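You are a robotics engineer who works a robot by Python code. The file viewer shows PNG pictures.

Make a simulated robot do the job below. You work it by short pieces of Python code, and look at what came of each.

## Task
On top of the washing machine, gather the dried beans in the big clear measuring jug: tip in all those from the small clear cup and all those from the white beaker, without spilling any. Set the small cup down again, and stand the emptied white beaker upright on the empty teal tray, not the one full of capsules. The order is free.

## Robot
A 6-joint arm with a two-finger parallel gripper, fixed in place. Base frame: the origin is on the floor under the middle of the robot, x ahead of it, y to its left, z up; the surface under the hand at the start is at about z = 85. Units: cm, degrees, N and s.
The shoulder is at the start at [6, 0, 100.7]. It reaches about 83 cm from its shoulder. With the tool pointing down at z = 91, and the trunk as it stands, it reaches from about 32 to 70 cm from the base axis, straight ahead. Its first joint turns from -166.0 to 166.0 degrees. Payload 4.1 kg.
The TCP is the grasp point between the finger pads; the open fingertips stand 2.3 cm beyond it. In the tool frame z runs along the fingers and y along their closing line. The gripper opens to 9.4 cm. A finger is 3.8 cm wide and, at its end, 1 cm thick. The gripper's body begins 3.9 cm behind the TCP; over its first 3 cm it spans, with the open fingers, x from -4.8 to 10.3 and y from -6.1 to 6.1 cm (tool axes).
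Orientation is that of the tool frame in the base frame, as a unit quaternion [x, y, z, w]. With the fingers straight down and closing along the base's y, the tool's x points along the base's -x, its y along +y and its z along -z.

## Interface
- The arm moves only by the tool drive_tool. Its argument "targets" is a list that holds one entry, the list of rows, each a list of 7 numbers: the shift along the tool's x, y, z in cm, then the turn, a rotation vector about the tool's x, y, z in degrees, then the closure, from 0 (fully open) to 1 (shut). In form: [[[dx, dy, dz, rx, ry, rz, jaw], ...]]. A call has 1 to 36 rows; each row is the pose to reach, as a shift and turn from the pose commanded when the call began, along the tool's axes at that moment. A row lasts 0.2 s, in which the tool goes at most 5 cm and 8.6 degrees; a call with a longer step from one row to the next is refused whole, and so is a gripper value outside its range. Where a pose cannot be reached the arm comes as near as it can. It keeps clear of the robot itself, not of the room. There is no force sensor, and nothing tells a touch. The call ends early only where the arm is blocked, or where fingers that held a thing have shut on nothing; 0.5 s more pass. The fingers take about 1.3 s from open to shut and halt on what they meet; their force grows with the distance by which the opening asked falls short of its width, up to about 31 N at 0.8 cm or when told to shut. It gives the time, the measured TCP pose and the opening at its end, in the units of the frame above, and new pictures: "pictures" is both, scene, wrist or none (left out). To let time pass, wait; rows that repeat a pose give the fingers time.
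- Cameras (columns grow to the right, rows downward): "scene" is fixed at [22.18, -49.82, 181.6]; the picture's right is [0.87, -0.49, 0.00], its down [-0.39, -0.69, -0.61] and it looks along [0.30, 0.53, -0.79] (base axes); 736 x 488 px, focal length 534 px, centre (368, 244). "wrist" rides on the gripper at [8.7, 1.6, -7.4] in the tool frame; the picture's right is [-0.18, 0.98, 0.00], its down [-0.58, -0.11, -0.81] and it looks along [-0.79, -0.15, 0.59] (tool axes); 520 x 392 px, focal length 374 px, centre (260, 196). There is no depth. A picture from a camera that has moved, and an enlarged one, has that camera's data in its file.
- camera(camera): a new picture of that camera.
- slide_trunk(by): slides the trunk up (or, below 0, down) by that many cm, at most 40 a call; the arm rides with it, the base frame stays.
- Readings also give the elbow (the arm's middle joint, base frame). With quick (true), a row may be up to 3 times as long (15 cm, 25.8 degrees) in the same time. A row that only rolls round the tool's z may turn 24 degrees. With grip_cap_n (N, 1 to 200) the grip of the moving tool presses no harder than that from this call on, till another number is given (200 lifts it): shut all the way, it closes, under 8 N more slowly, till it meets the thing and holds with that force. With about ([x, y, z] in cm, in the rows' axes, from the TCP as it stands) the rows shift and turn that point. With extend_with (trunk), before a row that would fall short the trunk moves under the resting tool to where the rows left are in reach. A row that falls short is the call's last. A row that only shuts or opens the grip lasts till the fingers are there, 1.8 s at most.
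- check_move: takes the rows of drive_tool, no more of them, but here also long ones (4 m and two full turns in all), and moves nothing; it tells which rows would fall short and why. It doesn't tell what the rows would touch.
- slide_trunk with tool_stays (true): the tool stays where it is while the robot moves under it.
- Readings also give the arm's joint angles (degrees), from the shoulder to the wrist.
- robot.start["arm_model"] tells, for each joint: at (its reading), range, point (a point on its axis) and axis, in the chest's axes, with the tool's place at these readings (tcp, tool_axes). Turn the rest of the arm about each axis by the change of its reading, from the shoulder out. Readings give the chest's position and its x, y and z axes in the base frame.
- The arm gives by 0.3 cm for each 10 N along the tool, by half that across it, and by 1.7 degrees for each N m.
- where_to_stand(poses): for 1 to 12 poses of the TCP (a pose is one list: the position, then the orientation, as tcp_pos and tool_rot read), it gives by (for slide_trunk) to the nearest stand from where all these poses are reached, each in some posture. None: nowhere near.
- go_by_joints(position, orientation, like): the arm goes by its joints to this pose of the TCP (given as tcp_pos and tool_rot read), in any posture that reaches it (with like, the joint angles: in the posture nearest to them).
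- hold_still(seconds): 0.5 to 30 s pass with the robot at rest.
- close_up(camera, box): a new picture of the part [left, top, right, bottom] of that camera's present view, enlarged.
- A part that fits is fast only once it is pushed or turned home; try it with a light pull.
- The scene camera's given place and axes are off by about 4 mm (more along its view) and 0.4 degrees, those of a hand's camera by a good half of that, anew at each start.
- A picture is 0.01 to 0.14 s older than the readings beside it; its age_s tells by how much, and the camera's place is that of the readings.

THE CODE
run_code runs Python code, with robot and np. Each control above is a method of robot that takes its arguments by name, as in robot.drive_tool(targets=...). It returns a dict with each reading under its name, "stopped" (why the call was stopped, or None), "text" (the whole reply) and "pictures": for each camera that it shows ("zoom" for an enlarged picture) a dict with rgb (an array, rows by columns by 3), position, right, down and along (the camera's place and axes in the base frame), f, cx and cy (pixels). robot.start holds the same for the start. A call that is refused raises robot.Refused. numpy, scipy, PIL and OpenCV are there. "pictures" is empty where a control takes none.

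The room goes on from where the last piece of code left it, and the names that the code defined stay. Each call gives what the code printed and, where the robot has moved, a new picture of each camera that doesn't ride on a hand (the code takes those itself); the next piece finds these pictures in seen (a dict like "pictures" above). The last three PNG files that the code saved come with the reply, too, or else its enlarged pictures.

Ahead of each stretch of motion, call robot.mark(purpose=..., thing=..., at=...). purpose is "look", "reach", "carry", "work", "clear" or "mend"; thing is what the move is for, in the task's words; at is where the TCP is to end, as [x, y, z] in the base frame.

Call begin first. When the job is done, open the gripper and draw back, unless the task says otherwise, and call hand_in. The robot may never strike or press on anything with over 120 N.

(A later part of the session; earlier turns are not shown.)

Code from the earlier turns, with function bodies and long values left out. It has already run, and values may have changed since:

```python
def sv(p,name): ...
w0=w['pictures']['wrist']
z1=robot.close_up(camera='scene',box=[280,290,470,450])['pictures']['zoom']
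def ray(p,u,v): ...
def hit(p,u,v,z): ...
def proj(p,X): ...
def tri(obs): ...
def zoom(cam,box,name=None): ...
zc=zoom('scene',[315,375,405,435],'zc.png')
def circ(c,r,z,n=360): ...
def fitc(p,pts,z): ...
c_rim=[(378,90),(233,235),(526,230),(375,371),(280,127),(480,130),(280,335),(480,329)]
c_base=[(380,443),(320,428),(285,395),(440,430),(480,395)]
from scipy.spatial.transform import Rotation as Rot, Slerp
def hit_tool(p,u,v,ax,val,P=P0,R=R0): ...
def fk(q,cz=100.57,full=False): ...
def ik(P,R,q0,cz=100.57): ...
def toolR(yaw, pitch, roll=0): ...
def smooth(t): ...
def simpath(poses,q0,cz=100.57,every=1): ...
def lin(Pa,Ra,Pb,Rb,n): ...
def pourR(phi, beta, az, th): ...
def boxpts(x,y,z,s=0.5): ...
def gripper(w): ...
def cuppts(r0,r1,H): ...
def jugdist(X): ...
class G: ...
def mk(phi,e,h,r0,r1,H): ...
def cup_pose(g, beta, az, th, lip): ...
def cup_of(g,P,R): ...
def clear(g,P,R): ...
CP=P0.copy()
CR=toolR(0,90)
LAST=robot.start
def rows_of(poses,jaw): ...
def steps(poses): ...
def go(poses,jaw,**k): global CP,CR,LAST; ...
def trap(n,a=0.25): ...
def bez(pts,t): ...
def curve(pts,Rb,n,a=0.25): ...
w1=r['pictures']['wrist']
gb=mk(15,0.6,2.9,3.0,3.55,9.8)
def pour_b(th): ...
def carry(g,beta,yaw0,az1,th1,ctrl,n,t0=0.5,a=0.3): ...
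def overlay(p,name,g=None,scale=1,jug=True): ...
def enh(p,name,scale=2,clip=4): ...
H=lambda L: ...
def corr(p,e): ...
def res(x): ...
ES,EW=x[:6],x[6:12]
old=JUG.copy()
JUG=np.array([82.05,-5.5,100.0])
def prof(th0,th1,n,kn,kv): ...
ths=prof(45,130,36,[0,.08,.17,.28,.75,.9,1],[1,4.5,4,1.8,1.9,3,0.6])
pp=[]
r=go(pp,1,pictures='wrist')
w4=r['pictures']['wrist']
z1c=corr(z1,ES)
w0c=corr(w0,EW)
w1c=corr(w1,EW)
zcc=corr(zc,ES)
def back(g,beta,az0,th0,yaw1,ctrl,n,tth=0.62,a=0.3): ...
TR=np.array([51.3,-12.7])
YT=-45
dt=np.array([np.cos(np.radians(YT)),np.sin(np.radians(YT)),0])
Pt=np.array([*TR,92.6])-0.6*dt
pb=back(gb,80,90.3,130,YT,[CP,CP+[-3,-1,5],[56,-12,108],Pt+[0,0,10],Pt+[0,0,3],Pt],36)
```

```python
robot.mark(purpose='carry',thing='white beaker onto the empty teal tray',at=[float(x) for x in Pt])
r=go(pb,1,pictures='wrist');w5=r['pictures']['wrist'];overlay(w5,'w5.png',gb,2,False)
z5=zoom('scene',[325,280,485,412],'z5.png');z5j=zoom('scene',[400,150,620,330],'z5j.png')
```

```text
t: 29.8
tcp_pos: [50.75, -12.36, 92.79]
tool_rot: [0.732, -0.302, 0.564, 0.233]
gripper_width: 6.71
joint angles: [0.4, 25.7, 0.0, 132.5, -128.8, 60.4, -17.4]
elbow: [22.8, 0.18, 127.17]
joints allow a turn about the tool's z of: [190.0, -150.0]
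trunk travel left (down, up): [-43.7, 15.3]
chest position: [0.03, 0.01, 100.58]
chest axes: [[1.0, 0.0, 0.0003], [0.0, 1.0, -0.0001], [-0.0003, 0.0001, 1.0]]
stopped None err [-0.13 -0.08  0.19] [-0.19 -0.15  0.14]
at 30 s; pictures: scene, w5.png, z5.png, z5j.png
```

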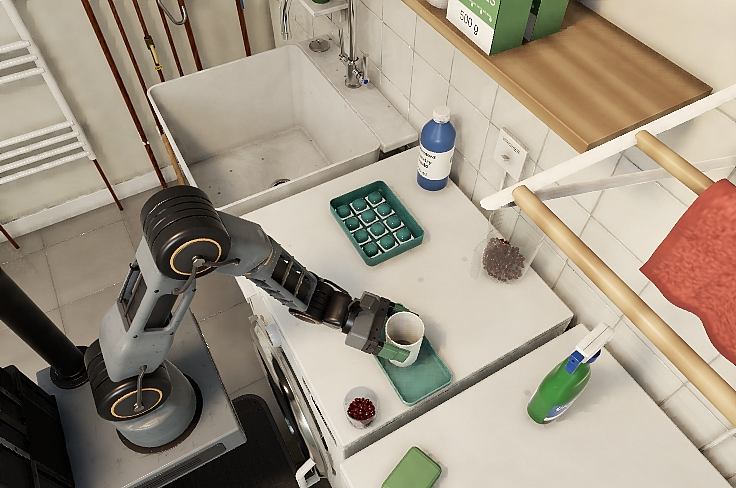

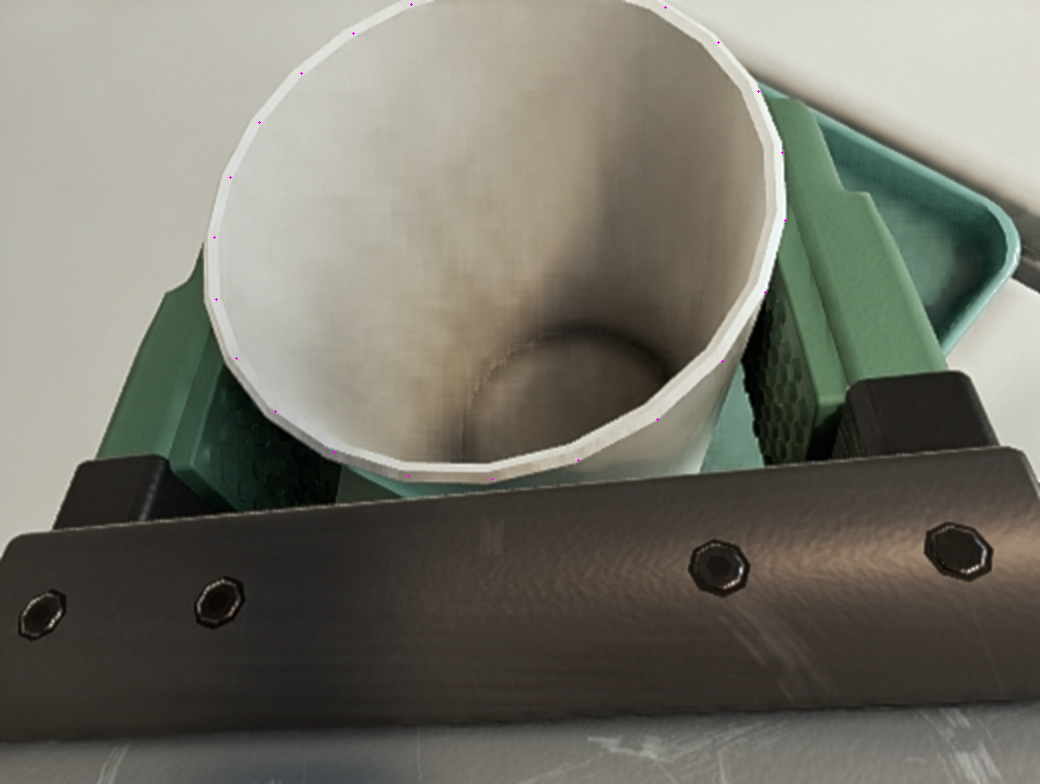

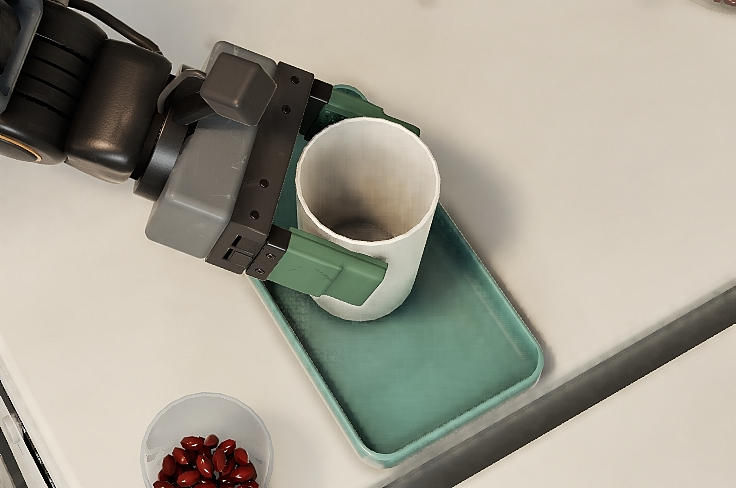

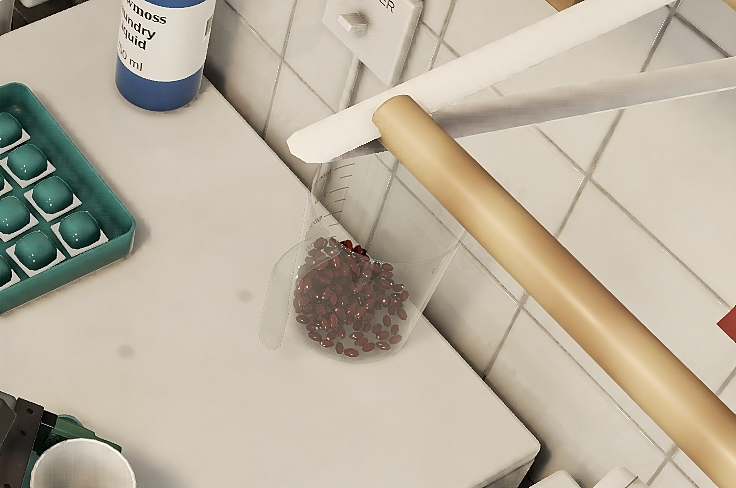

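```python
CU=np.array([38.25,-19.5]);YC=-80;dc=np.array([np.cos(np.radians(YC)),np.sin(np.radians(YC)),0])
Rgc=toolR(YC,22,180);prec=np.array([*CU,95.0])-7.5*dc
sl=Slerp([0,1],Rot.from_matrix([CR,Rgc]))
ctrl=[CP,CP-6*dt+[0,0,0.8],CP-10*dt+[0,0,3],prec-4*dc+[2,0,2],prec]
pr=[(bez(ctrl,t),sl(smooth(np.clip((t-0.15)/0.8,0,1))).as_matrix()) for t in trap(17,0.3)]
def bdist(P,R,w=9.4,extra=None):
    X=np.vstack(list(gripper(w).values()))@R.T+P
    if extra is not None: X=np.vstack([X,extra])
    return np.hypot(np.maximum(0,np.linalg.norm(X[:,:2]-TR,axis=1)-3.55),np.maximum(0,X[:,2]-95.6)).min()
print(steps(pr),np.array([bdist(*p) for p in pr]));qs=simpath(pr,LAST['joint angles'],every=2)
c=robot.check_move(targets=[rows_of(pr,0)])['text'];print(c)
if min(bdist(*p) for p in pr[2:])>0.7 and 'every row' in c:
    robot.mark(purpose='clear',thing='white beaker',at=[float(x) for x in CP])
    go([(CP,CR)],0)
    robot.mark(purpose='reach',thing='small clear cup',at=[38.2,-19.2,89.1])
    r=go(pr,0,pictures='wrist');w6=r['pictures']['wrist'];sv(w6,'w6.png')
    zw6=zoom('wrist',[130,0,400,210],'zw6.png')
```

```text
(np.float64(1.4751357505590692), np.float64(4.987419097594627)) [0.56 1.15 1.13 1.29 1.63 1.95 2.15 2.33 2.5  2.44 2.48 2.75 3.22 3.74
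 4.16 4.41 4.49]
0 [ 50.68 -12.08  92.64] [  -0.   26.  133. -128.   60.  -17.] 0.0 elb [ 23.   0. 127.] wr [39.  0. 97.]
2 [ 49.29 -10.72  92.98] [  -3.   24.  136. -126.   62.  -17.] 0.0 elb [ 22.   1. 128.] wr [37.  1. 98.]
4 [47.14 -8.93 93.71] [  -7.   20.  139. -121.   63.  -18.] 0.0 elb [ 20.   2. 129.] wr [35.  3. 98.]
6 [44.86 -7.79 94.58] [ -11.   17.  140. -108.   65.  -22.] 0.0 elb [ 19.   2. 129.] wr [ 34.   6. 100.]
8 [42.56 -7.56 95.35] [-14.  15. 139. -95.  67. -26.] 0.0 elb [ 17.   3. 130.] wr [ 35.   7. 101.]
10 [40.32 -8.26 95.82] [-14.  14. 138. -84.  70. -29.] 0.0 elb [ 17.   3. 130.] wr [ 35.   7. 102.]
12 [38.37 -9.77 95.81] [-12.  13. 139. -79.  71. -30.] 0.0 elb [ 16.   2. 130.] wr [ 35.   6. 102.]
14 [ 37.23 -11.42  95.32] [ -9.  12. 141. -80.  70. -29.] 0.0 elb [ 16.   2. 130.] wr [ 34.   5. 102.]
16 [ 36.95 -12.11  95.  ] [ -8.  12. 141. -81.  70. -28.] 0.0 elb [ 16.   1. 130.] wr [ 34.   4. 102.]
every row is in reach
t: 30.8
tcp_pos: [50.82, -12.21, 92.68]
tool_rot: [0.732, -0.302, 0.564, 0.233]
gripper_width: 9.39
joint angles: [0.2, 25.9, 0.0, 132.4, -128.7, 60.5, -17.4]
elbow: [22.78, -0.28, 127.07]
joints allow a turn about the tool's z of: [190.0, -150.0]
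trunk travel left (down, up): [-43.7, 15.3]
chest position: [0.05, -0.0, 100.56]
chest axes: [[1.0, 0.0, 0.0], [0.0, 1.0, -0.0001], [0.0, 0.0001, 1.0]]
stopped None err [-0.06  0.07  0.08] [-0.19 -0.15  0.14]
t: 34.5
tcp_pos: [36.84, -12.06, 94.99]
tool_rot: [0.636, -0.531, 0.43, 0.36]
gripper_width: 9.39
joint angles: [-8.2, 12.5, 0.0, 141.7, -81.8, 69.6, -27.8]
elbow: [16.03, 1.65, 130.31]
joints allow a turn about the tool's z of: [200.0, -140.0]
trunk travel left (down, up): [-43.7, 15.3]
chest position: [0.05, 0.01, 100.57]
chest axes: [[1.0, 0.0, 0.0], [0.0, 1.0, -0.0001], [0.0, 0.0001, 1.0]]
stopped None err [-0.11  0.05 -0.01] [-0.2   0.04  0.23]
at 35 s; pictures: scene, w6.png, zw6.png
```

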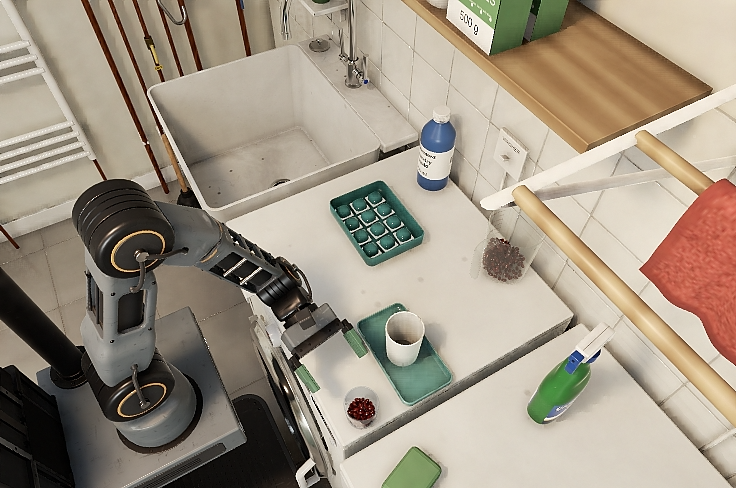

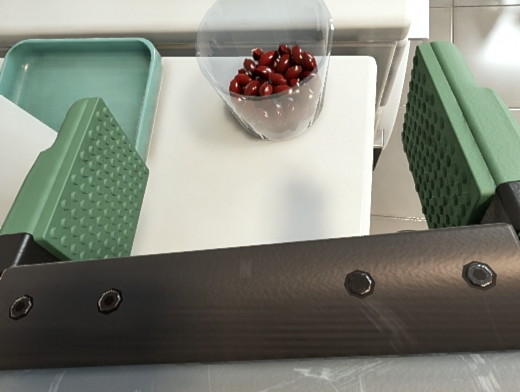

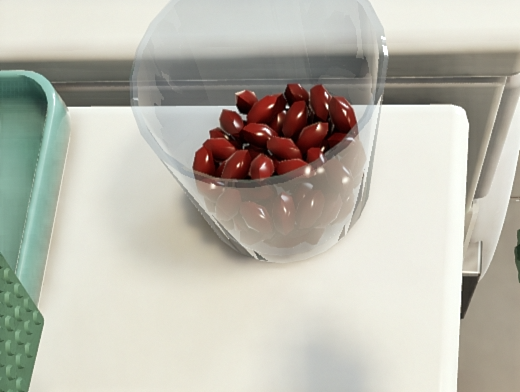

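```python
cw_rim=[(170,0),(138,48),(131,92),(148,141),(195,177),(245,187),(300,175),(355,135),(385,80),(386,40),(370,2)]
cw_base=[(225,241),(255,258),(285,263),(325,252),(352,228)]
zw6c=corr(zw6,EW)
for z in (91,91.5,92,92.5): print(z,fitc(zcc,c_rim,z),fitc(zw6c,cw_rim,z))
for z in (85,85.3,85.6): print(z,fitc(zcc,c_base,z),fitc(zw6c,cw_base,z))
```

```text
91 (array([ 38.29, -19.42,   3.14]), np.float64(0.05468993888908935)) (array([ 38.32, -19.71,   3.19]), np.float64(0.029601367793697264))
91.5 (array([ 38.2 , -19.59,   3.13]), np.float64(0.05439200890183837)) (array([ 38.19, -19.33,   3.08]), np.float64(0.02858784021971239))
92 (array([ 38.12, -19.76,   3.11]), np.float64(0.05409407889045159)) (array([ 38.07, -18.96,   2.97]), np.float64(0.027574312654778943))
92.5 (array([ 38.03, -19.93,   3.09]), np.float64(0.053796148888916484)) (array([ 37.95, -18.58,   2.86]), np.float64(0.02656078506106363))
85 (array([ 38.36, -19.37,   2.76]), np.float64(0.020667996817333556)) (array([ 38.29, -19.71,   2.66]), np.float64(0.02659230951321767))
85.3 (array([ 38.31, -19.47,   2.76]), np.float64(0.020604587126257012)) (array([ 38.24, -19.55,   2.62]), np.float64(0.02620510188358205))
85.6 (array([ 38.26, -19.56,   2.75]), np.float64(0.020541177473064387)) (array([ 38.19, -19.39,   2.58]), np.float64(0.025817894187790014))
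at 35 s; pictures: none, as the robot has not moved
```

```python
CU=np.array([38.26,-19.5]);gc=mk(22,0.25,2.2,2.7,3.13,5.95)
Pgc=np.array([*CU,89.1])-0.25*dc
ps=curve([Pgc-4*dc+[0,0,1.3],Pgc],Rgc,9,0.4)
r=go(ps+[ps[-1]],[0]*9+[1],grip_cap_n=15,pictures='wrist');GRC=np.array(r['tcp_pos'])
w7=r['pictures']['wrist'];overlay(corr(w7,EW),'w7.png',gc,2,False)
z7=zoom('scene',[300,340,430,450],'z7.png')
BC=72
def az_c(th): return np.interp(th,[30,50,70,90,110,130],[50,60,72,85,95,101])
def pour_c(th):
    az=az_c(th)
    hh=np.interp(th,[30,45,60,80,95,110,130],[6.3,5.5,4.6,3.3,2.6,2.5,2.8])
    off=np.interp(th,[30,70,110,140],[2.0,1.6,1.4,1.4])
    p=np.array([np.cos(np.radians(az)),np.sin(np.radians(az)),0])
    return cup_pose(gc,BC,az,th,JUG-off*p+[0,0,hh])
Pp,Rp=pour_c(30)
pc=carry(gc,BC,YC,50,30,[CP,CP+[0,0,20],[54,-13,110],Pp],32,t0=0.55)
print(steps(pc));qs=simpath(pc,LAST['joint angles'],every=3)
def cupX(g,P,R):
    rim,C=cup_of(g,P,R);return cuppts(g.r0,g.r1,g.H)@C.T+rim
print(np.array([bdist(P,R,6.1,cupX(gc,P,R)) for P,R in pc]))
for P,R in pc[21::2]: print(P,clear(gc,P,R))
pp=[pour_c(t) for t in range(30,135,10)]
simpath(pp,qs[-1])
for P,R in pp: print(P,clear(gc,P,R))
print(robot.check_move(targets=[rows_of(pc[1::2]+pp,1)])['text'])
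```

```text
t: 38.8
tcp_pos: [38.14, -19.46, 89.25]
tool_rot: [0.636, -0.532, 0.428, 0.36]
gripper_width: 6.01
joint angles: [6.3, 25.7, 0.0, 138.4, -99.3, 64.6, -17.1]
elbow: [22.88, -1.77, 127.49]
joints allow a turn about the tool's z of: [190.0, -150.0]
trunk travel left (down, up): [-43.7, 15.3]
chest position: [0.05, -0.0, 100.57]
chest axes: [[1.0, 0.0, 0.0], [0.0, 1.0, 0.0], [0.0, 0.0, 1.0]]
stopped None err [-0.08 -0.21  0.15] [-0.02  0.14  0.08]
(np.float64(2.4631349334619013), np.float64(4.83184880141701))
0 [ 38.22 -19.25  89.3 ] [  6.  25. 139. -99.  64. -17.] 0.0 elb [ 23.  -2. 127.] wr [35. -3. 96.]
3 [ 38.34 -19.21  91.99] [  6.  20. 139. -96.  64. -23.] 0.0 elb [ 20.  -1. 129.] wr [35. -3. 99.]
6 [ 39.17 -18.9   96.57] [  5.  12. 138. -93.  63. -33.] 0.0 elb [ 16.  -1. 130.] wr [ 36.  -3. 103.]
9 [ 41.29 -18.15 101.09] [  5.   5. 136. -92.  59. -43.] 0.0 elb [ 12.  -1. 131.] wr [ 36.  -2. 108.]
12 [ 44.65 -17.06 104.41] [  4.   2. 132. -94.  53. -51.] 0.0 elb [ 11.  -0. 132.] wr [ 37.  -2. 111.]
15 [ 49.12 -15.73 106.55] [  4.   2. 127. -98.  45. -56.] 0.0 elb [ 11.  -0. 132.] wr [ 39.  -3. 113.]
18 [ 54.63 -14.27 107.66] [   5.    7.  119. -101.   36.  -62.] 0.0 elb [ 13.  -1. 131.] wr [ 43.  -3. 114.]
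21 [ 61.1  -12.78 107.88] [  4.  15. 106. -93.  30. -83.] 0.0 elb [ 18.  -1. 130.] wr [ 48.  -3. 115.]
24 [ 68.25 -11.37 107.38] [   2.   27.   88.  -79.   30. -110.] 0.0 elb [ 24.  -1. 127.] wr [ 55.  -2. 115.]
27 [ 74.5  -10.35 106.57] [   1.   40.   69.  -68.   33. -130.] 0.0 elb [ 29.  -0. 122.] wr [ 62.  -1. 115.]
30 [ 77.85  -9.88 106.04] [   1.   48.   56.  -61.   36. -138.] 0.0 elb [ 32.  -0. 119.] wr [ 65.  -1. 114.]
31 [ 78.09  -9.85 106.  ] [   1.   49.   55.  -61.   36. -139.] 0.0 elb [ 32.  -0. 119.] wr [ 65.  -1. 114.]
[ 5.17  5.16  5.13  5.05  4.89  4.64  4.33  4.22  4.61  4.99  5.12  5.08
  5.35  5.91  6.61  7.2   7.68  8.03  8.26  8.48  8.83  9.48 10.46 11.39
 12.6  13.89 15.11 16.17 17.04 17.71 18.13 18.28]
[ 61.1  -12.78 107.88] {'body': 13.6, 'box': 14.9, 'fing': 9.4, 'cam': 20.7, 'fl': 20.3, 'cup': 10.7, 'xmax': 64.7}
[ 65.86 -11.81 107.61] {'body': 9.9, 'box': 11.1, 'fing': 5.7, 'cam': 17.2, 'fl': 16.7, 'cup': 7.0, 'xmax': 69.6}
[ 70.54 -10.97 107.11] {'body': 6.4, 'box': 7.3, 'fing': 3.5, 'cam': 14.2, 'fl': 13.0, 'cup': 4.2, 'xmax': 74.4}
[ 74.5  -10.35 106.57] {'body': 4.5, 'box': 4.4, 'fing': 2.1, 'cam': 12.5, 'fl': 10.1, 'cup': 3.0, 'xmax': 78.4}
[ 77.16  -9.97 106.15] {'body': 4.1, 'box': 3.5, 'fing': 2.4, 'cam': 12.0, 'fl': 8.5, 'cup': 1.5, 'xmax': 81.0}
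[ 78.09  -9.85 106.  ] {'body': 3.5, 'box': 3.3, 'fing': 2.6, 'cam': 11.6, 'fl': 8.1, 'cup': 1.5, 'xmax': 82.0}
0 [ 78.09  -9.85 106.  ] [   1.   49.   55.  -61.   36. -139.] 0.0 elb [ 32.  -0. 119.] wr [ 65.  -1. 114.]
1 [ 78.55 -10.09 106.14] [   1.   50.   52.  -59.   37. -153.] 0.0 elb [ 32.  -0. 118.] wr [ 66.  -1. 114.]
2 [ 79.07 -10.18 106.24] [   1.   51.   50.  -59.   37. -164.] 0.0 elb [ 33.  -0. 117.] wr [ 66.  -1. 114.]
3 [ 79.71 -10.16 106.28] [   1.   52.   48.  -61.   36. -174.] 0.0 elb [ 33.  -0. 117.] wr [ 67.  -1. 114.]
4 [ 80.35  -9.96 106.21] [   1.   53.   49.  -65.   34. -182.] 0.0 elb [ 33.  -0. 116.] wr [ 67.  -1. 113.]
5 [ 80.97  -9.64 106.08] [   1.   53.   50.  -72.   30. -186.] 0.0 elb [ 33.  -0. 116.] wr [ 67.  -1. 112.]
6 [ 81.49  -9.17 106.04] [   1.   53.   53.  -84.   26. -186.] 0.0 elb [ 33.  -1. 117.] wr [ 67.  -1. 111.]
7 [ 81.81  -8.56 106.11] [   1.   52.   55.  -99.   24. -181.] 0.0 elb [ 33.  -1. 117.] wr [ 66.  -1. 110.]
8 [ 82.02  -7.88 106.27] [   1.   52.   58. -118.   23. -173.] 0.0 elb [ 33.  -1. 117.] wr [ 66.  -1. 109.]
9 [ 82.05  -7.22 106.53] [   1.   52.   60. -133.   26. -167.] 0.0 elb [ 33.  -1. 117.] wr [ 65.  -1. 108.]
10 [ 82.01  -6.55 106.67] [   1.   52.   62. -147.   30. -163.] 0.0 elb [ 33.  -1. 117.] wr [ 65.  -1. 106.]
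[ 78.09  -9.85 106.  ] {'body': 3.5, 'box': 3.3, 'fing': 2.6, 'cam': 11.6, 'fl': 8.1, 'cup': 1.5, 'xmax': 82.0}
[ 78.55 -10.09 106.14] {'body': 3.4, 'box': 3.6, 'fing': 2.2, 'cam': 11.2, 'fl': 7.9, 'cup': 1.5, 'xmax': 82.5}
[ 79.07 -10.18 106.24] {'body': 3.2, 'box': 4.1, 'fing': 1.7, 'cam': 10.6, 'fl': 7.8, 'cup': 1.9, 'xmax': 83.0}
[ 79.71 -10.16 106.28] {'body': 3.1, 'box': 4.8, 'fing': 1.2, 'cam': 9.9, 'fl': 7.7, 'cup': 2.3, 'xmax': 83.6}
[ 80.35  -9.96 106.21] {'body': 2.9, 'box': 4.8, 'fing': 1.0, 'cam': 8.9, 'fl': 7.5, 'cup': 2.6, 'xmax': 84.2}
[ 80.97  -9.64 106.08] {'body': 2.5, 'box': 4.7, 'fing': 1.1, 'cam': 7.9, 'fl': 7.0, 'cup': 2.8, 'xmax': 84.7}
[ 81.49  -9.17 106.04] {'body': 2.1, 'box': 4.8, 'fing': 1.4, 'cam': 6.1, 'fl': 6.3, 'cup': 3.1, 'xmax': 85.0}
[ 81.81  -8.56 106.11] {'body': 1.6, 'box': 4.9, 'fing': 1.8, 'cam': 4.5, 'fl': 5.4, 'cup': 3.6, 'xmax': 85.2}
[ 82.02  -7.88 106.27] {'body': 1.2, 'box': 5.2, 'fing': 2.2, 'cam': 3.3, 'fl': 4.4, 'cup': 4.1, 'xmax': 85.2}
[ 82.05  -7.22 106.53] {'body': 1.0, 'box': 5.7, 'fing': 2.0, 'cam': 2.4, 'fl': 3.4, 'cup': 4.7, 'xmax': 85.4}
[ 82.01  -6.55 106.67] {'body': 0.9, 'box': 6.1, 'fing': 1.9, 'cam': 1.9, 'fl': 2.4, 'cup': 5.0, 'xmax': 85.5}
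would fall short: row 21, 22, 23, 24 (row 21: joint 6 at its end (1 is at the shoulder); short by 0.8 cm and 12.0 degrees; another posture of the arm reaches the last pose; with extend_with the robot looks for a place from which the rows are in reach)
at 39 s; pictures: scene, w7.png, z7.png
```

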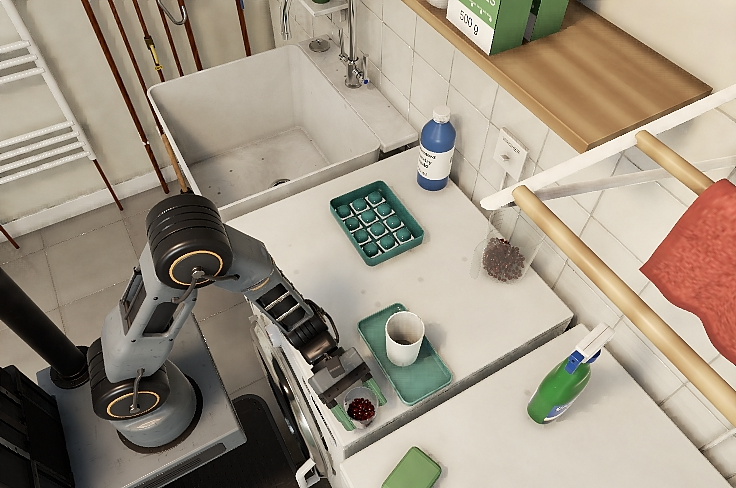

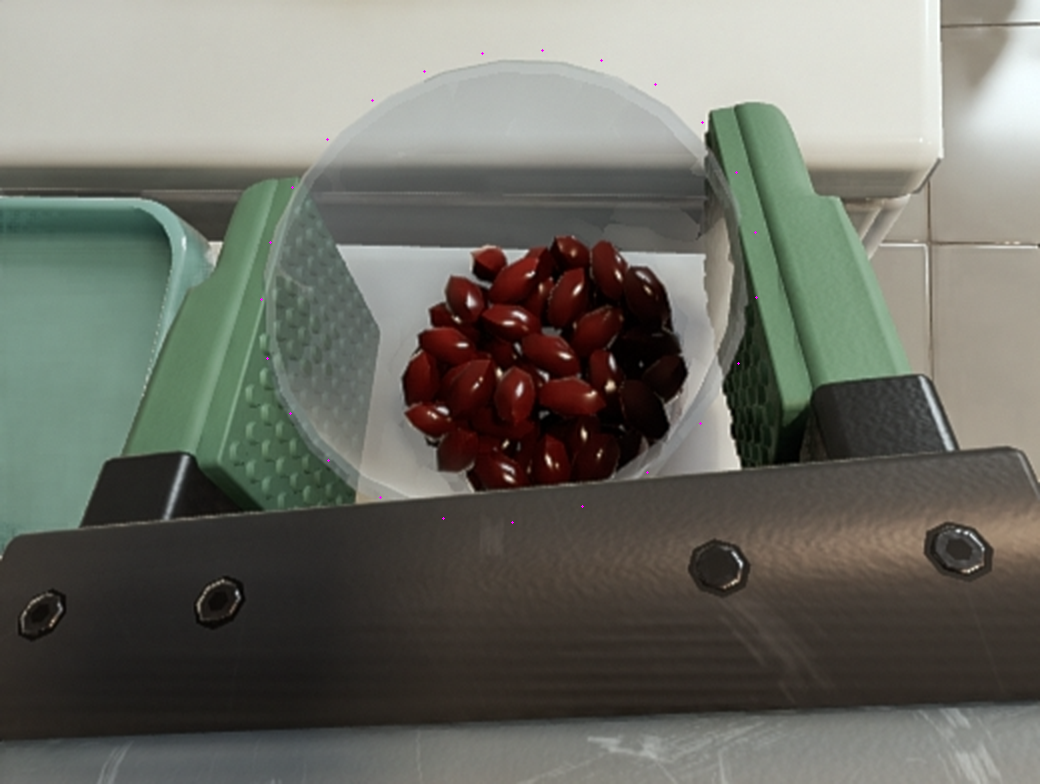

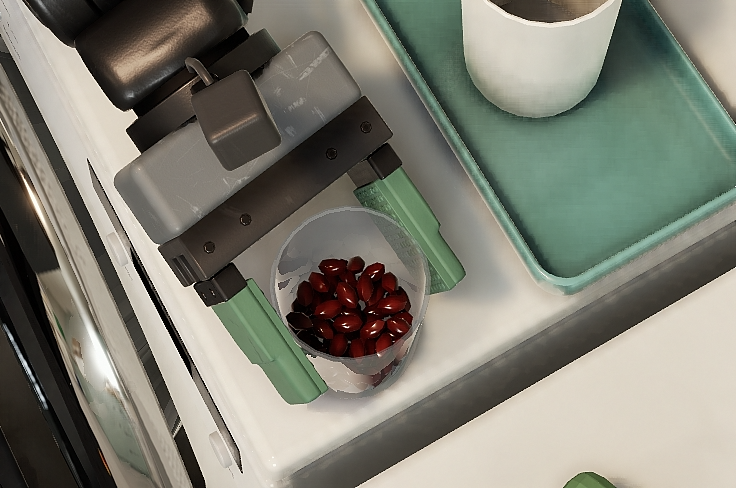

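```python
gc=mk(22,0.2,2.05,2.7,3.13,5.95)
BC=80
def az_c(th): return np.interp(th,[30,50,70,90,110,130],[56,69,81,90,95,97])
def pour_c(th):
    az=az_c(th)
    hh=np.interp(th,[30,45,60,80,95,110,130],[6.3,5.4,4.5,3.3,2.9,3.1,3.8])
    off=np.interp(th,[30,70,110,140],[2.0,1.6,1.4,1.4])
    p=np.array([np.cos(np.radians(az)),np.sin(np.radians(az)),0])
    return cup_pose(gc,beta_c(th),az,th,JUG-off*p+[0,0,hh])
def beta_c(th): return np.interp(th,[30,90,130],[80,80,70])
Pp,Rp=pour_c(30)
pc=carry(gc,BC,YC,56,30,[CP,CP+[0,0,19],[55,-13,110],Pp],30,t0=0.55)
print(steps(pc));qs=simpath(pc,LAST['joint angles'],every=4)
print(min(bdist(P,R,6.1,cupX(gc,P,R)) for P,R in pc))
for P,R in pc[21::2]: print(P,clear(gc,P,R))
pp=[pour_c(t) for t in range(30,135,10)]
simpath(pp,qs[-1])
for P,R in pp: print(P,clear(gc,P,R))
print(robot.check_move(targets=[rows_of(pc[1::2]+pp,1)])['text'])
```

```text
(np.float64(2.619852813162775), np.float64(5.1058987961717985))
0 [ 38.22 -19.25  89.31] [  6.  25. 139. -99.  64. -17.] 0.0 elb [ 23.  -2. 127.] wr [35. -3. 96.]
4 [ 38.59 -19.12  93.69] [  6.  17. 139. -95.  63. -27.] 0.0 elb [ 18.  -1. 129.] wr [ 36.  -3. 100.]
8 [ 41.08 -18.27 100.13] [  5.   6. 136. -92.  60. -41.] 0.0 elb [ 13.  -1. 131.] wr [ 37.  -3. 107.]
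12 [ 46.17 -16.72 104.72] [  4.   3. 130. -95.  52. -52.] 0.0 elb [ 11.  -0. 132.] wr [ 38.  -2. 111.]
16 [ 53.47 -14.77 107.15] [   4.    7.  120. -100.   39.  -59.] 0.0 elb [ 13.  -1. 131.] wr [ 42.  -3. 114.]
20 [ 62.69 -12.72 107.76] [  3.  18. 102. -94.  32. -83.] 0.0 elb [ 19.  -1. 129.] wr [ 50.  -3. 115.]
24 [ 72.63 -10.98 106.99] [   1.   36.   77.  -80.   33. -115.] 0.0 elb [ 27.  -0. 124.] wr [ 60.  -1. 114.]
28 [ 78.4  -10.2  106.15] [   0.   49.   56.  -69.   36. -131.] 0.0 elb [ 32.  -0. 118.] wr [ 65.  -0. 113.]
29 [ 78.66 -10.17 106.11] [   0.   50.   55.  -69.   36. -132.] 0.0 elb [ 32.  -0. 118.] wr [ 66.  -0. 113.]
4.07522051787511
[ 65.25 -12.22 107.66] {'body': 10.0, 'box': 11.3, 'fing': 6.2, 'cam': 17.4, 'fl': 16.6, 'cup': 7.5, 'xmax': 68.9}
[ 70.31 -11.34 107.25] {'body': 6.2, 'box': 7.1, 'fing': 3.9, 'cam': 14.1, 'fl': 12.6, 'cup': 4.5, 'xmax': 74.0}
[ 74.67 -10.69 106.72] {'body': 4.3, 'box': 4.0, 'fing': 2.3, 'cam': 12.2, 'fl': 9.4, 'cup': 3.2, 'xmax': 78.4}
[ 77.62 -10.3  106.28] {'body': 3.5, 'box': 3.2, 'fing': 2.6, 'cam': 11.5, 'fl': 7.6, 'cup': 1.5, 'xmax': 81.4}
[ 78.66 -10.17 106.11] {'body': 3.1, 'box': 3.0, 'fing': 2.7, 'cam': 11.1, 'fl': 7.2, 'cup': 1.5, 'xmax': 82.4}
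0 [ 78.66 -10.17 106.11] [   0.   50.   55.  -69.   36. -132.] 0.0 elb [ 32.  -0. 118.] wr [ 66.  -0. 113.]
1 [ 79.27 -10.41 106.16] [   1.   50.   54.  -69.   33. -143.] 0.0 elb [ 32.  -0. 118.] wr [ 66.  -1. 113.]
2 [ 79.93 -10.48 106.21] [   2.   51.   54.  -72.   30. -152.] 0.0 elb [ 32.  -1. 118.] wr [ 66.  -2. 113.]
3 [ 80.55 -10.33 106.22] [   2.   51.   54.  -78.   27. -158.] 0.0 elb [ 33.  -1. 117.] wr [ 66.  -2. 112.]
4 [ 81.13 -10.02 106.17] [   2.   51.   55.  -87.   24. -160.] 0.0 elb [ 33.  -1. 117.] wr [ 66.  -2. 111.]
5 [ 81.53  -9.59 106.06] [   2.   52.   56. -100.   23. -158.] 0.0 elb [ 33.  -1. 117.] wr [ 66.  -2. 110.]
6 [ 81.85  -9.05 106.2 ] [   2.   52.   58. -116.   22. -153.] 0.0 elb [ 33.  -1. 117.] wr [ 66.  -2. 109.]
7 [ 81.98  -8.42 106.45] [   2.   52.   58. -121.   23. -159.] 0.0 elb [ 33.  -1. 117.] wr [ 66.  -2. 109.]
8 [ 82.05  -7.75 106.79] [   1.   52.   59. -126.   24. -164.] 0.0 elb [ 33.  -1. 117.] wr [ 66.  -1. 109.]
9 [ 82.03  -7.09 107.24] [   1.   52.   59. -128.   27. -171.] 0.0 elb [ 33.  -0. 117.] wr [ 66.  -1. 108.]
10 [ 81.97  -6.43 107.57] [  -0.   52.   59. -131.   31. -178.] 0.0 elb [ 33.   0. 117.] wr [ 66.   0. 108.]
[ 78.66 -10.17 106.11] {'body': 3.1, 'box': 3.0, 'fing': 2.7, 'cam': 11.1, 'fl': 7.2, 'cup': 1.5, 'xmax': 82.4}
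[ 79.27 -10.41 106.16] {'body': 2.6, 'box': 3.1, 'fing': 2.2, 'cam': 10.5, 'fl': 6.7, 'cup': 1.4, 'xmax': 83.1}
[ 79.93 -10.48 106.21] {'body': 2.3, 'box': 3.8, 'fing': 1.7, 'cam': 9.7, 'fl': 6.4, 'cup': 1.8, 'xmax': 83.7}
[ 80.55 -10.33 106.22] {'body': 2.1, 'box': 4.0, 'fing': 1.3, 'cam': 8.8, 'fl': 6.2, 'cup': 2.2, 'xmax': 84.3}
[ 81.13 -10.02 106.17] {'body': 1.9, 'box': 4.0, 'fing': 1.1, 'cam': 7.9, 'fl': 5.9, 'cup': 2.6, 'xmax': 84.7}
[ 81.53  -9.59 106.06] {'body': 1.7, 'box': 3.9, 'fing': 1.1, 'cam': 6.9, 'fl': 5.5, 'cup': 2.8, 'xmax': 85.0}
[ 81.85  -9.05 106.2 ] {'body': 1.7, 'box': 4.1, 'fing': 1.6, 'cam': 6.0, 'fl': 4.9, 'cup': 3.3, 'xmax': 85.2}
[ 81.98  -8.42 106.45] {'body': 1.5, 'box': 4.7, 'fing': 2.2, 'cam': 4.7, 'fl': 4.7, 'cup': 4.0, 'xmax': 85.2}
[ 82.05  -7.75 106.79] {'body': 1.5, 'box': 5.5, 'fing': 2.4, 'cam': 3.6, 'fl': 4.4, 'cup': 4.7, 'xmax': 85.3}
[ 82.03  -7.09 107.24] {'body': 1.7, 'box': 6.4, 'fing': 2.7, 'cam': 2.7, 'fl': 4.2, 'cup': 5.4, 'xmax': 85.3}
[ 81.97  -6.43 107.57] {'body': 2.0, 'box': 7.2, 'fing': 2.9, 'cam': 2.0, 'fl': 3.9, 'cup': 5.7, 'xmax': 85.2}
would fall short: row 26 (row 26: joint 6 at its end (1 is at the shoulder); short by 0.5 cm and 5.0 degrees; another posture of the arm reaches the last pose; with extend_with the robot looks for a place from which the rows are in reach)
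at 39 s; pictures: scene
```

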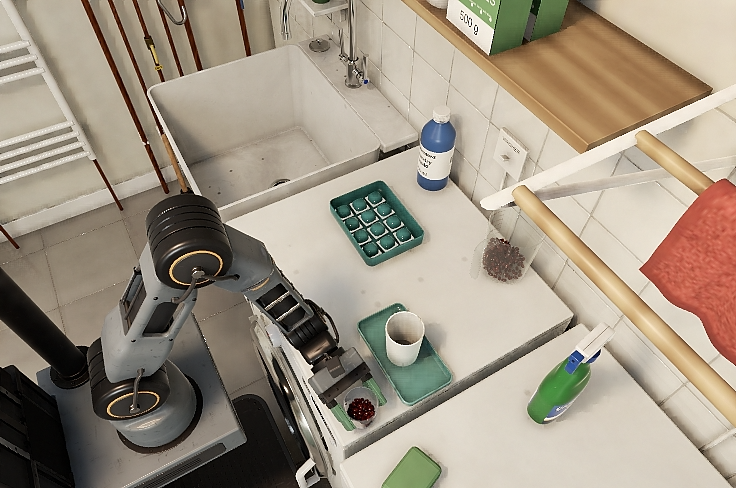

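```python
def az_c(th): return np.interp(th,[30,50,70,90,110,130],[56,69,81,91,98.5,104])
def beta_c(th): return np.interp(th,[30,85,130],[80,80,72])
pp=[pour_c(t) for t in range(30,135,10)]
qq=simpath(pp,qs[-1])
cl=[clear(gc,P,R) for P,R in pp]
for c in cl[5:]: print(c)
c=robot.check_move(targets=[rows_of(pc[1::2]+pp,1)])['text'];print(c)
if 'every row' in c:
    robot.mark(purpose='carry',thing='small clear cup',at=[float(x) for x in Pp])
    r=go(pc,1,pictures='wrist');w8=r['pictures']['wrist'];overlay(corr(w8,EW),'w8.png',gc,2)
    z8=zoom('scene',[440,170,590,300],'z8.png')
```

```text
0 [ 78.66 -10.17 106.11] [   0.   50.   55.  -69.   36. -132.] 0.0 elb [ 32.  -0. 118.] wr [ 66.  -0. 113.]
1 [ 79.27 -10.41 106.16] [   1.   50.   54.  -69.   33. -143.] 0.0 elb [ 32.  -0. 118.] wr [ 66.  -1. 113.]
2 [ 79.93 -10.48 106.21] [   2.   51.   54.  -72.   30. -152.] 0.0 elb [ 32.  -1. 118.] wr [ 66.  -2. 113.]
3 [ 80.55 -10.33 106.22] [   2.   51.   54.  -78.   27. -158.] 0.0 elb [ 33.  -1. 117.] wr [ 66.  -2. 112.]
4 [ 81.13 -10.02 106.17] [   2.   51.   55.  -87.   24. -160.] 0.0 elb [ 33.  -1. 117.] wr [ 66.  -2. 111.]
5 [ 81.57  -9.59 106.06] [   2.   52.   57. -101.   22. -158.] 0.0 elb [ 33.  -1. 117.] wr [ 66.  -2. 110.]
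6 [ 81.92  -9.05 106.2 ] [   3.   52.   58. -115.   20. -155.] 0.0 elb [ 33.  -1. 117.] wr [ 66.  -3. 109.]
7 [ 82.1   -8.42 106.45] [   3.   52.   59. -125.   21. -155.] 0.0 elb [ 33.  -1. 117.] wr [ 66.  -3. 109.]
8 [ 82.19  -7.74 106.79] [   2.   51.   60. -137.   22. -154.] 0.0 elb [ 33.  -1. 117.] wr [ 65.  -3. 108.]
9 [ 82.17  -7.09 107.23] [   2.   51.   61. -145.   24. -156.] 0.0 elb [ 33.  -1. 117.] wr [ 65.  -2. 108.]
10 [ 82.09  -6.44 107.56] [   2.   51.   62. -153.   27. -158.] 0.0 elb [ 33.  -1. 117.] wr [ 65.  -2. 107.]
{'body': 1.7, 'box': 3.9, 'fing': 1.1, 'cam': 6.9, 'fl': 5.5, 'cup': 2.8, 'xmax': 85.0}
{'body': 1.7, 'box': 4.2, 'fing': 1.6, 'cam': 6.1, 'fl': 5.1, 'cup': 3.3, 'xmax': 85.2}
{'body': 1.5, 'box': 4.8, 'fing': 2.2, 'cam': 4.7, 'fl': 4.6, 'cup': 4.0, 'xmax': 85.3}
{'body': 1.5, 'box': 5.5, 'fing': 2.4, 'cam': 3.6, 'fl': 4.1, 'cup': 4.7, 'xmax': 85.6}
{'body': 1.6, 'box': 6.3, 'fing': 2.6, 'cam': 2.7, 'fl': 3.6, 'cup': 5.4, 'xmax': 85.7}
{'body': 1.8, 'box': 7.0, 'fing': 2.8, 'cam': 1.9, 'fl': 3.0, 'cup': 5.7, 'xmax': 85.7}
every row is in reach
t: 45.1
tcp_pos: [78.57, -10.05, 106.12]
tool_rot: [0.838, -0.031, 0.448, 0.309]
gripper_width: 6.05
joint angles: [0.4, 49.5, 0.0, 54.9, -68.7, 35.5, -131.4]
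elbow: [32.18, -0.22, 118.06]
joints allow a turn about the tool's z of: [300.0, -40.0]
trunk travel left (down, up): [-43.7, 15.3]
chest position: [0.07, -0.0, 100.57]
chest axes: [[1.0, 0.0, -0.0002], [0.0, 1.0, 0.0], [0.0002, 0.0, 1.0]]
stopped None err [-0.09  0.12  0.01] [0.17 0.06 0.24]
at 45 s; pictures: scene, w8.png, z8.png
```

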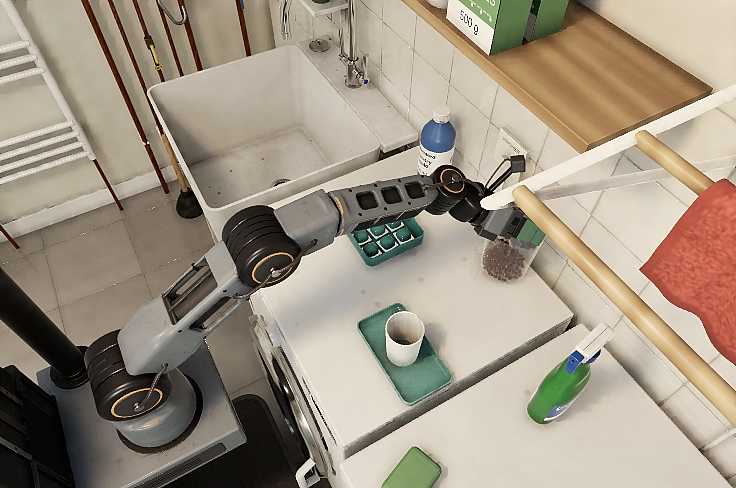

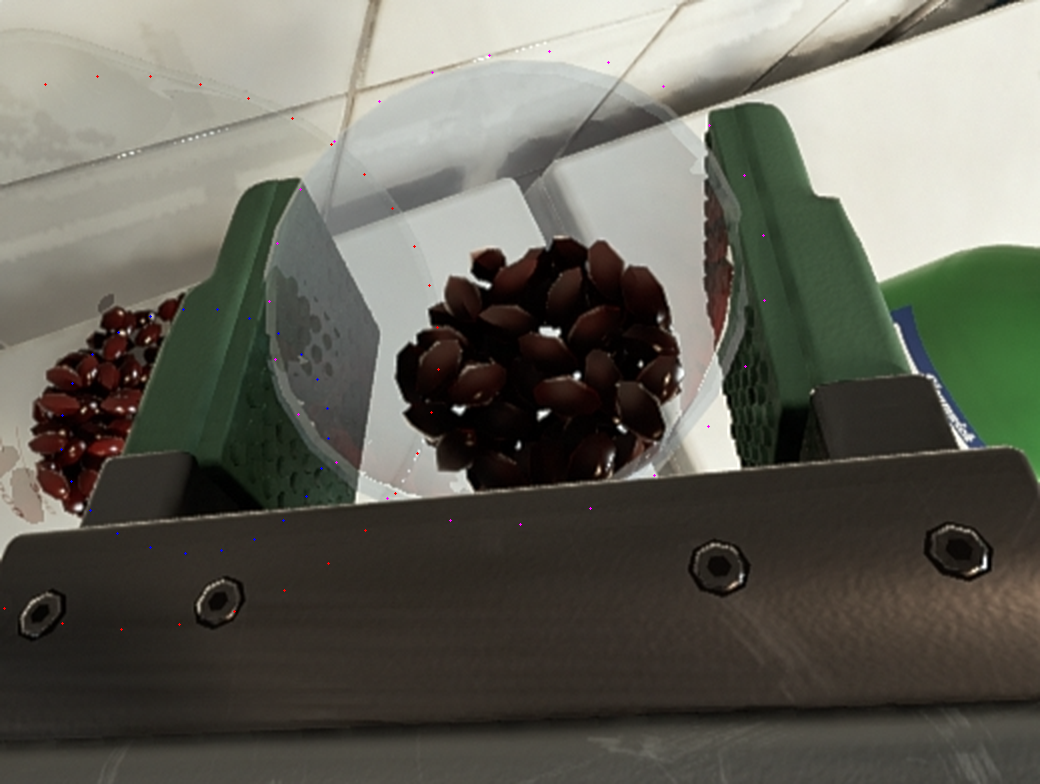

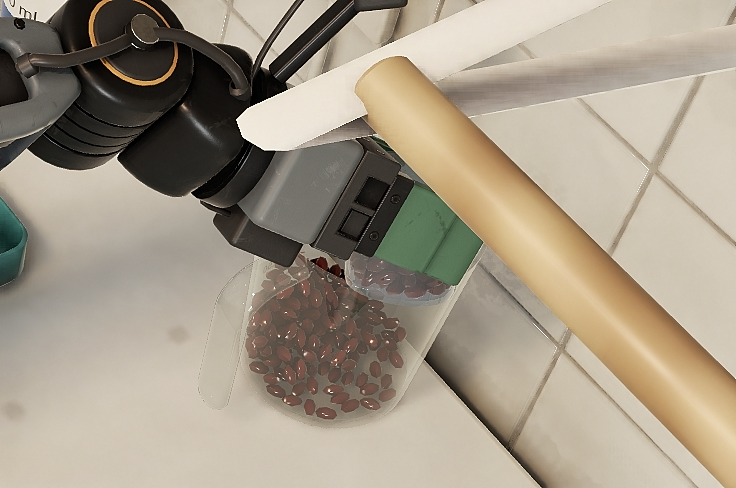

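```python
ths=prof(30,130,36,[0,.07,.15,.25,.8,.9,1],[1.2,4.5,4,2.4,2.5,3,0.6]);print(ths)
pp=[pour_c(t) for t in ths];print(steps(pp))
robot.mark(purpose='work',thing='small clear cup: tip its beans into the big clear measuring jug',at=[float(x) for x in pp[-1][0]])
r=go(pp,1,pictures='wrist');w9=r['pictures']['wrist'];overlay(w9,'w9.png',None,2,False)
z9=zoom('scene',[440,170,590,300],'z9.png')
```

```text
[ 31.93  35.22  39.88  44.39  48.71  52.83  56.48  59.67  62.4   64.9
  67.41  69.92  72.44  74.96  77.48  80.02  82.55  85.1   87.64  90.2
  92.75  95.32  97.89 100.46 103.04 105.62 108.21 110.81 113.41 116.11
 118.96 121.95 125.   127.36 129.03 130.  ]
(np.float64(0.3071779235585569), np.float64(5.552731765704756))
t: 53.0
tcp_pos: [81.96, -6.47, 107.51]
tool_rot: [0.354, 0.602, 0.2, 0.687]
gripper_width: 6.05
joint angles: [2.0, 51.4, 0.0, 62.2, -153.0, 27.6, -157.9]
elbow: [32.5, -1.15, 117.14]
joints allow a turn about the tool's z of: [330.0, -10.0]
trunk travel left (down, up): [-43.7, 15.3]
chest position: [0.05, -0.0, 100.57]
chest axes: [[1.0, 0.0, 0.0], [0.0, 1.0, 0.0], [0.0, 0.0, 1.0]]
stopped None err [-0.13 -0.03 -0.05] [-0.13 -0.14 -0.11]
at 53 s; pictures: scene, w9.png, z9.png
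```

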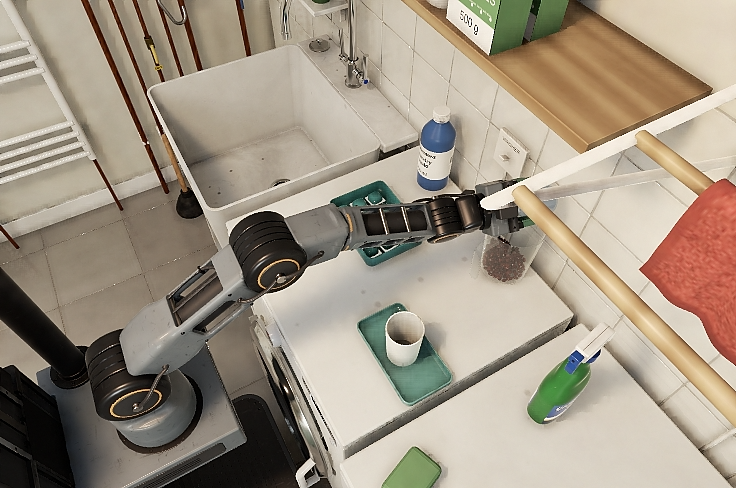

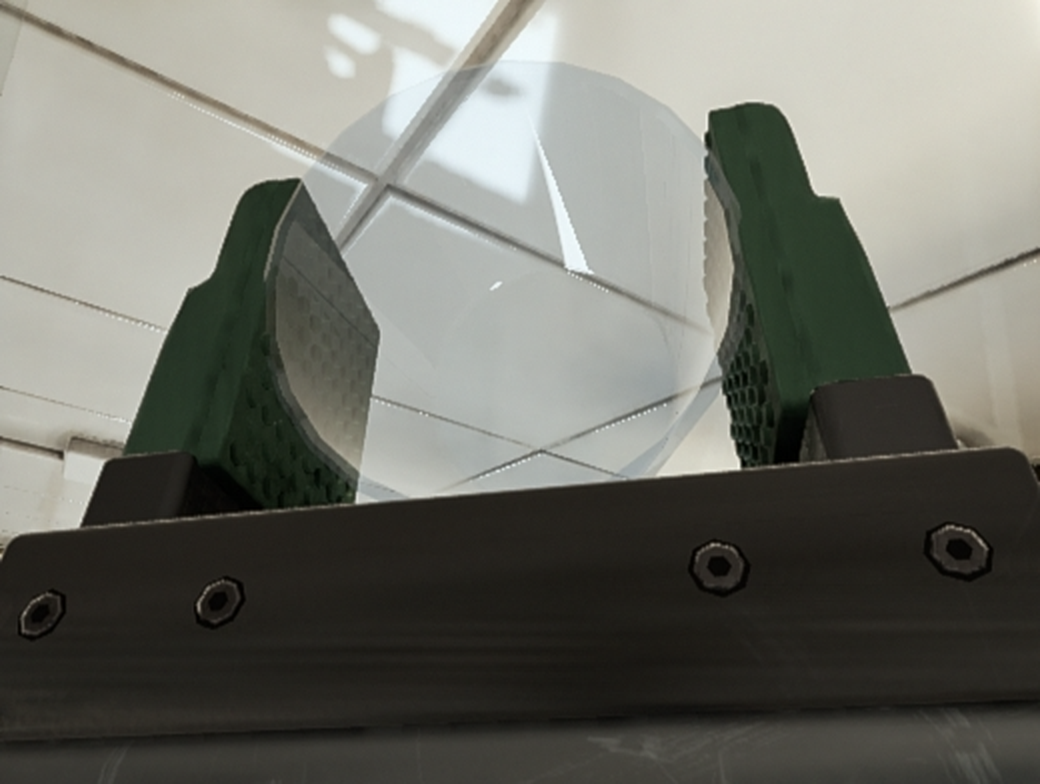

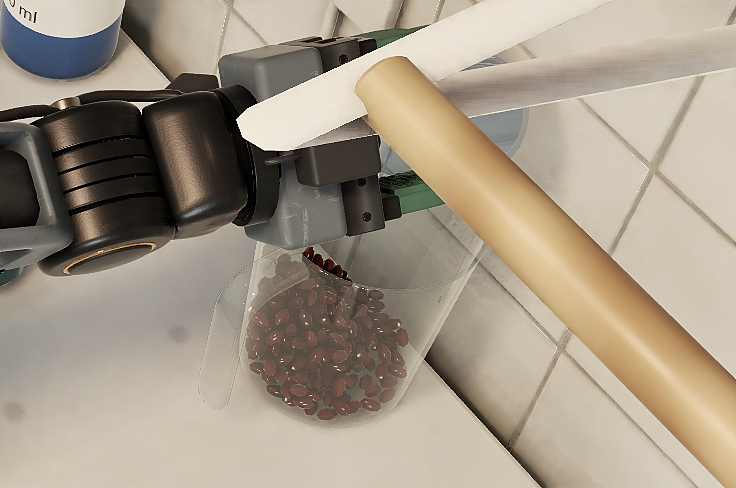

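```python
Pe=Pgc+[0,0.1,0.0]
pb=back(gc,72,104,130,YC,[CP,CP+[-4,-1,5],[48,-14,112],Pe+[0,0,17],Pe+[0,0,4],Pe],36)
print(steps(pb));qs=simpath(pb,LAST['joint angles'],every=2)
print(np.array([bdist(P,R,6.1,cupX(gc,P,R)) for P,R in pb]))
for P,R in pb[:14:2]: print(P,clear(gc,P,R))
print(robot.check_move(targets=[rows_of(pb,1)])['text'])
```

```text
(np.float64(2.9509975772750283), np.float64(8.269921252715017))
0 [ 82.03  -6.45 107.63] [   2.   51.   62. -151.   27. -159.] 0.0 elb [ 33.  -1. 117.] wr [ 65.  -2. 107.]
2 [ 81.5   -6.58 108.11] [   1.   50.   62. -133.   26. -169.] 0.0 elb [ 32.  -0. 118.] wr [ 65.  -1. 109.]
4 [ 79.96  -6.94 108.9 ] [  -1.   47.   62. -108.   28. -179.] 0.0 elb [ 31.   0. 119.] wr [ 64.   1. 112.]
6 [ 76.93  -7.66 109.72] [  -1.   41.   68.  -91.   32. -179.] 0.0 elb [ 29.   1. 122.] wr [ 62.   1. 114.]
8 [ 72.37  -8.77 110.27] [  -1.   33.   78.  -83.   34. -170.] 0.0 elb [ 26.   0. 125.] wr [ 59.   1. 116.]
10 [ 66.86 -10.17 110.35] [   0.   23.   90.  -80.   34. -156.] 0.0 elb [ 22.  -0. 128.] wr [ 54.  -0. 118.]
12 [ 61.19 -11.69 109.88] [   2.   14.  102.  -80.   32. -138.] 0.0 elb [ 17.  -0. 130.] wr [ 49.  -2. 118.]
14 [ 55.81 -13.21 108.87] [   5.    6.  114.  -86.   30. -116.] 0.0 elb [ 13.  -1. 131.] wr [ 44.  -3. 117.]
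16 [ 51.01 -14.65 107.37] [  8.  -0. 125. -98.  28. -89.] 0.0 elb [ 10.  -0. 132.] wr [ 39.  -5. 115.]
18 [ 46.95 -15.94 105.4 ] [  10.   -4.  135. -112.   31.  -60.] 0.0 elb [  7.  -0. 132.] wr [ 35.  -5. 113.]
20 [ 43.72 -17.03 103.05] [  11.   -4.  141. -118.   38.  -41.] 0.0 elb [  7.  -0. 132.] wr [ 32.  -5. 110.]
22 [ 41.34 -17.89 100.41] [  10.   -1.  144. -115.   46.  -36.] 0.0 elb [  9.  -1. 132.] wr [ 32.  -5. 107.]
24 [ 39.73 -18.51  97.6 ] [   9.    5.  145. -111.   53.  -31.] 0.0 elb [ 12.  -1. 131.] wr [ 32.  -4. 104.]
26 [ 38.79 -18.89  94.81] [   7.   12.  143. -105.   59.  -26.] 0.0 elb [ 16.  -1. 130.] wr [ 33.  -3. 101.]
28 [ 38.37 -19.08  92.4 ] [  6.  18. 140. -99.  63. -23.] 0.0 elb [ 19.  -1. 129.] wr [35. -3. 99.]
30 [ 38.24 -19.14  90.64] [  6.  22. 139. -98.  64. -20.] 0.0 elb [ 21.  -2. 128.] wr [35. -3. 97.]
32 [ 38.22 -19.15  89.6 ] [  6.  25. 139. -99.  64. -18.] 0.0 elb [ 22.  -2. 127.] wr [35. -3. 96.]
34 [ 38.22 -19.15  89.15] [  6.  26. 138. -99.  65. -17.] 0.0 elb [ 23.  -2. 127.] wr [35. -3. 96.]
35 [ 38.22 -19.15  89.1 ] [  6.  26. 138. -99.  65. -17.] 0.0 elb [ 23.  -2. 127.] wr [35. -3. 96.]
[14.01 14.68 15.65 16.7  17.75 17.98 17.6  17.12 16.34 15.13 13.76 12.5
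 10.95  9.56  8.55  7.83  7.12  6.36  5.53  4.73  4.31  4.07  3.89  4.33
  5.05  5.41  5.27  5.18  5.16  5.13  5.13  5.15  5.15  5.16  5.16  5.16]
[ 82.03  -6.45 107.63] {'body': 1.9, 'box': 7.0, 'fing': 2.8, 'cam': 2.1, 'fl': 3.2, 'cup': 5.7, 'xmax': 85.6}
[ 81.5   -6.58 108.11] {'body': 2.5, 'box': 7.3, 'fing': 3.5, 'cam': 3.5, 'fl': 4.9, 'cup': 6.0, 'xmax': 84.8}
[ 79.96  -6.94 108.9 ] {'body': 3.7, 'box': 8.0, 'fing': 4.5, 'cam': 6.5, 'fl': 7.8, 'cup': 6.1, 'xmax': 83.3}
[ 76.93  -7.66 109.72] {'body': 5.8, 'box': 8.8, 'fing': 4.9, 'cam': 9.8, 'fl': 10.8, 'cup': 6.5, 'xmax': 80.5}
[ 72.37  -8.77 110.27] {'body': 7.8, 'box': 10.3, 'fing': 5.9, 'cam': 13.2, 'fl': 14.1, 'cup': 7.8, 'xmax': 76.1}
[ 66.86 -10.17 110.35] {'body': 10.9, 'box': 13.4, 'fing': 7.1, 'cam': 16.2, 'fl': 17.6, 'cup': 9.1, 'xmax': 70.7}
[ 61.19 -11.69 109.88] {'body': 14.6, 'box': 17.3, 'fing': 10.3, 'cam': 18.8, 'fl': 21.2, 'cup': 12.2, 'xmax': 65.1}
would fall short: row 5, 6, 7, 8 (row 5: joint 6 at its end (1 is at the shoulder); short by 1.0 cm and 8.0 degrees; another posture of the arm reaches the last pose; with extend_with the robot looks for a place from which the rows are in reach)
at 53 s; pictures: scene
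```

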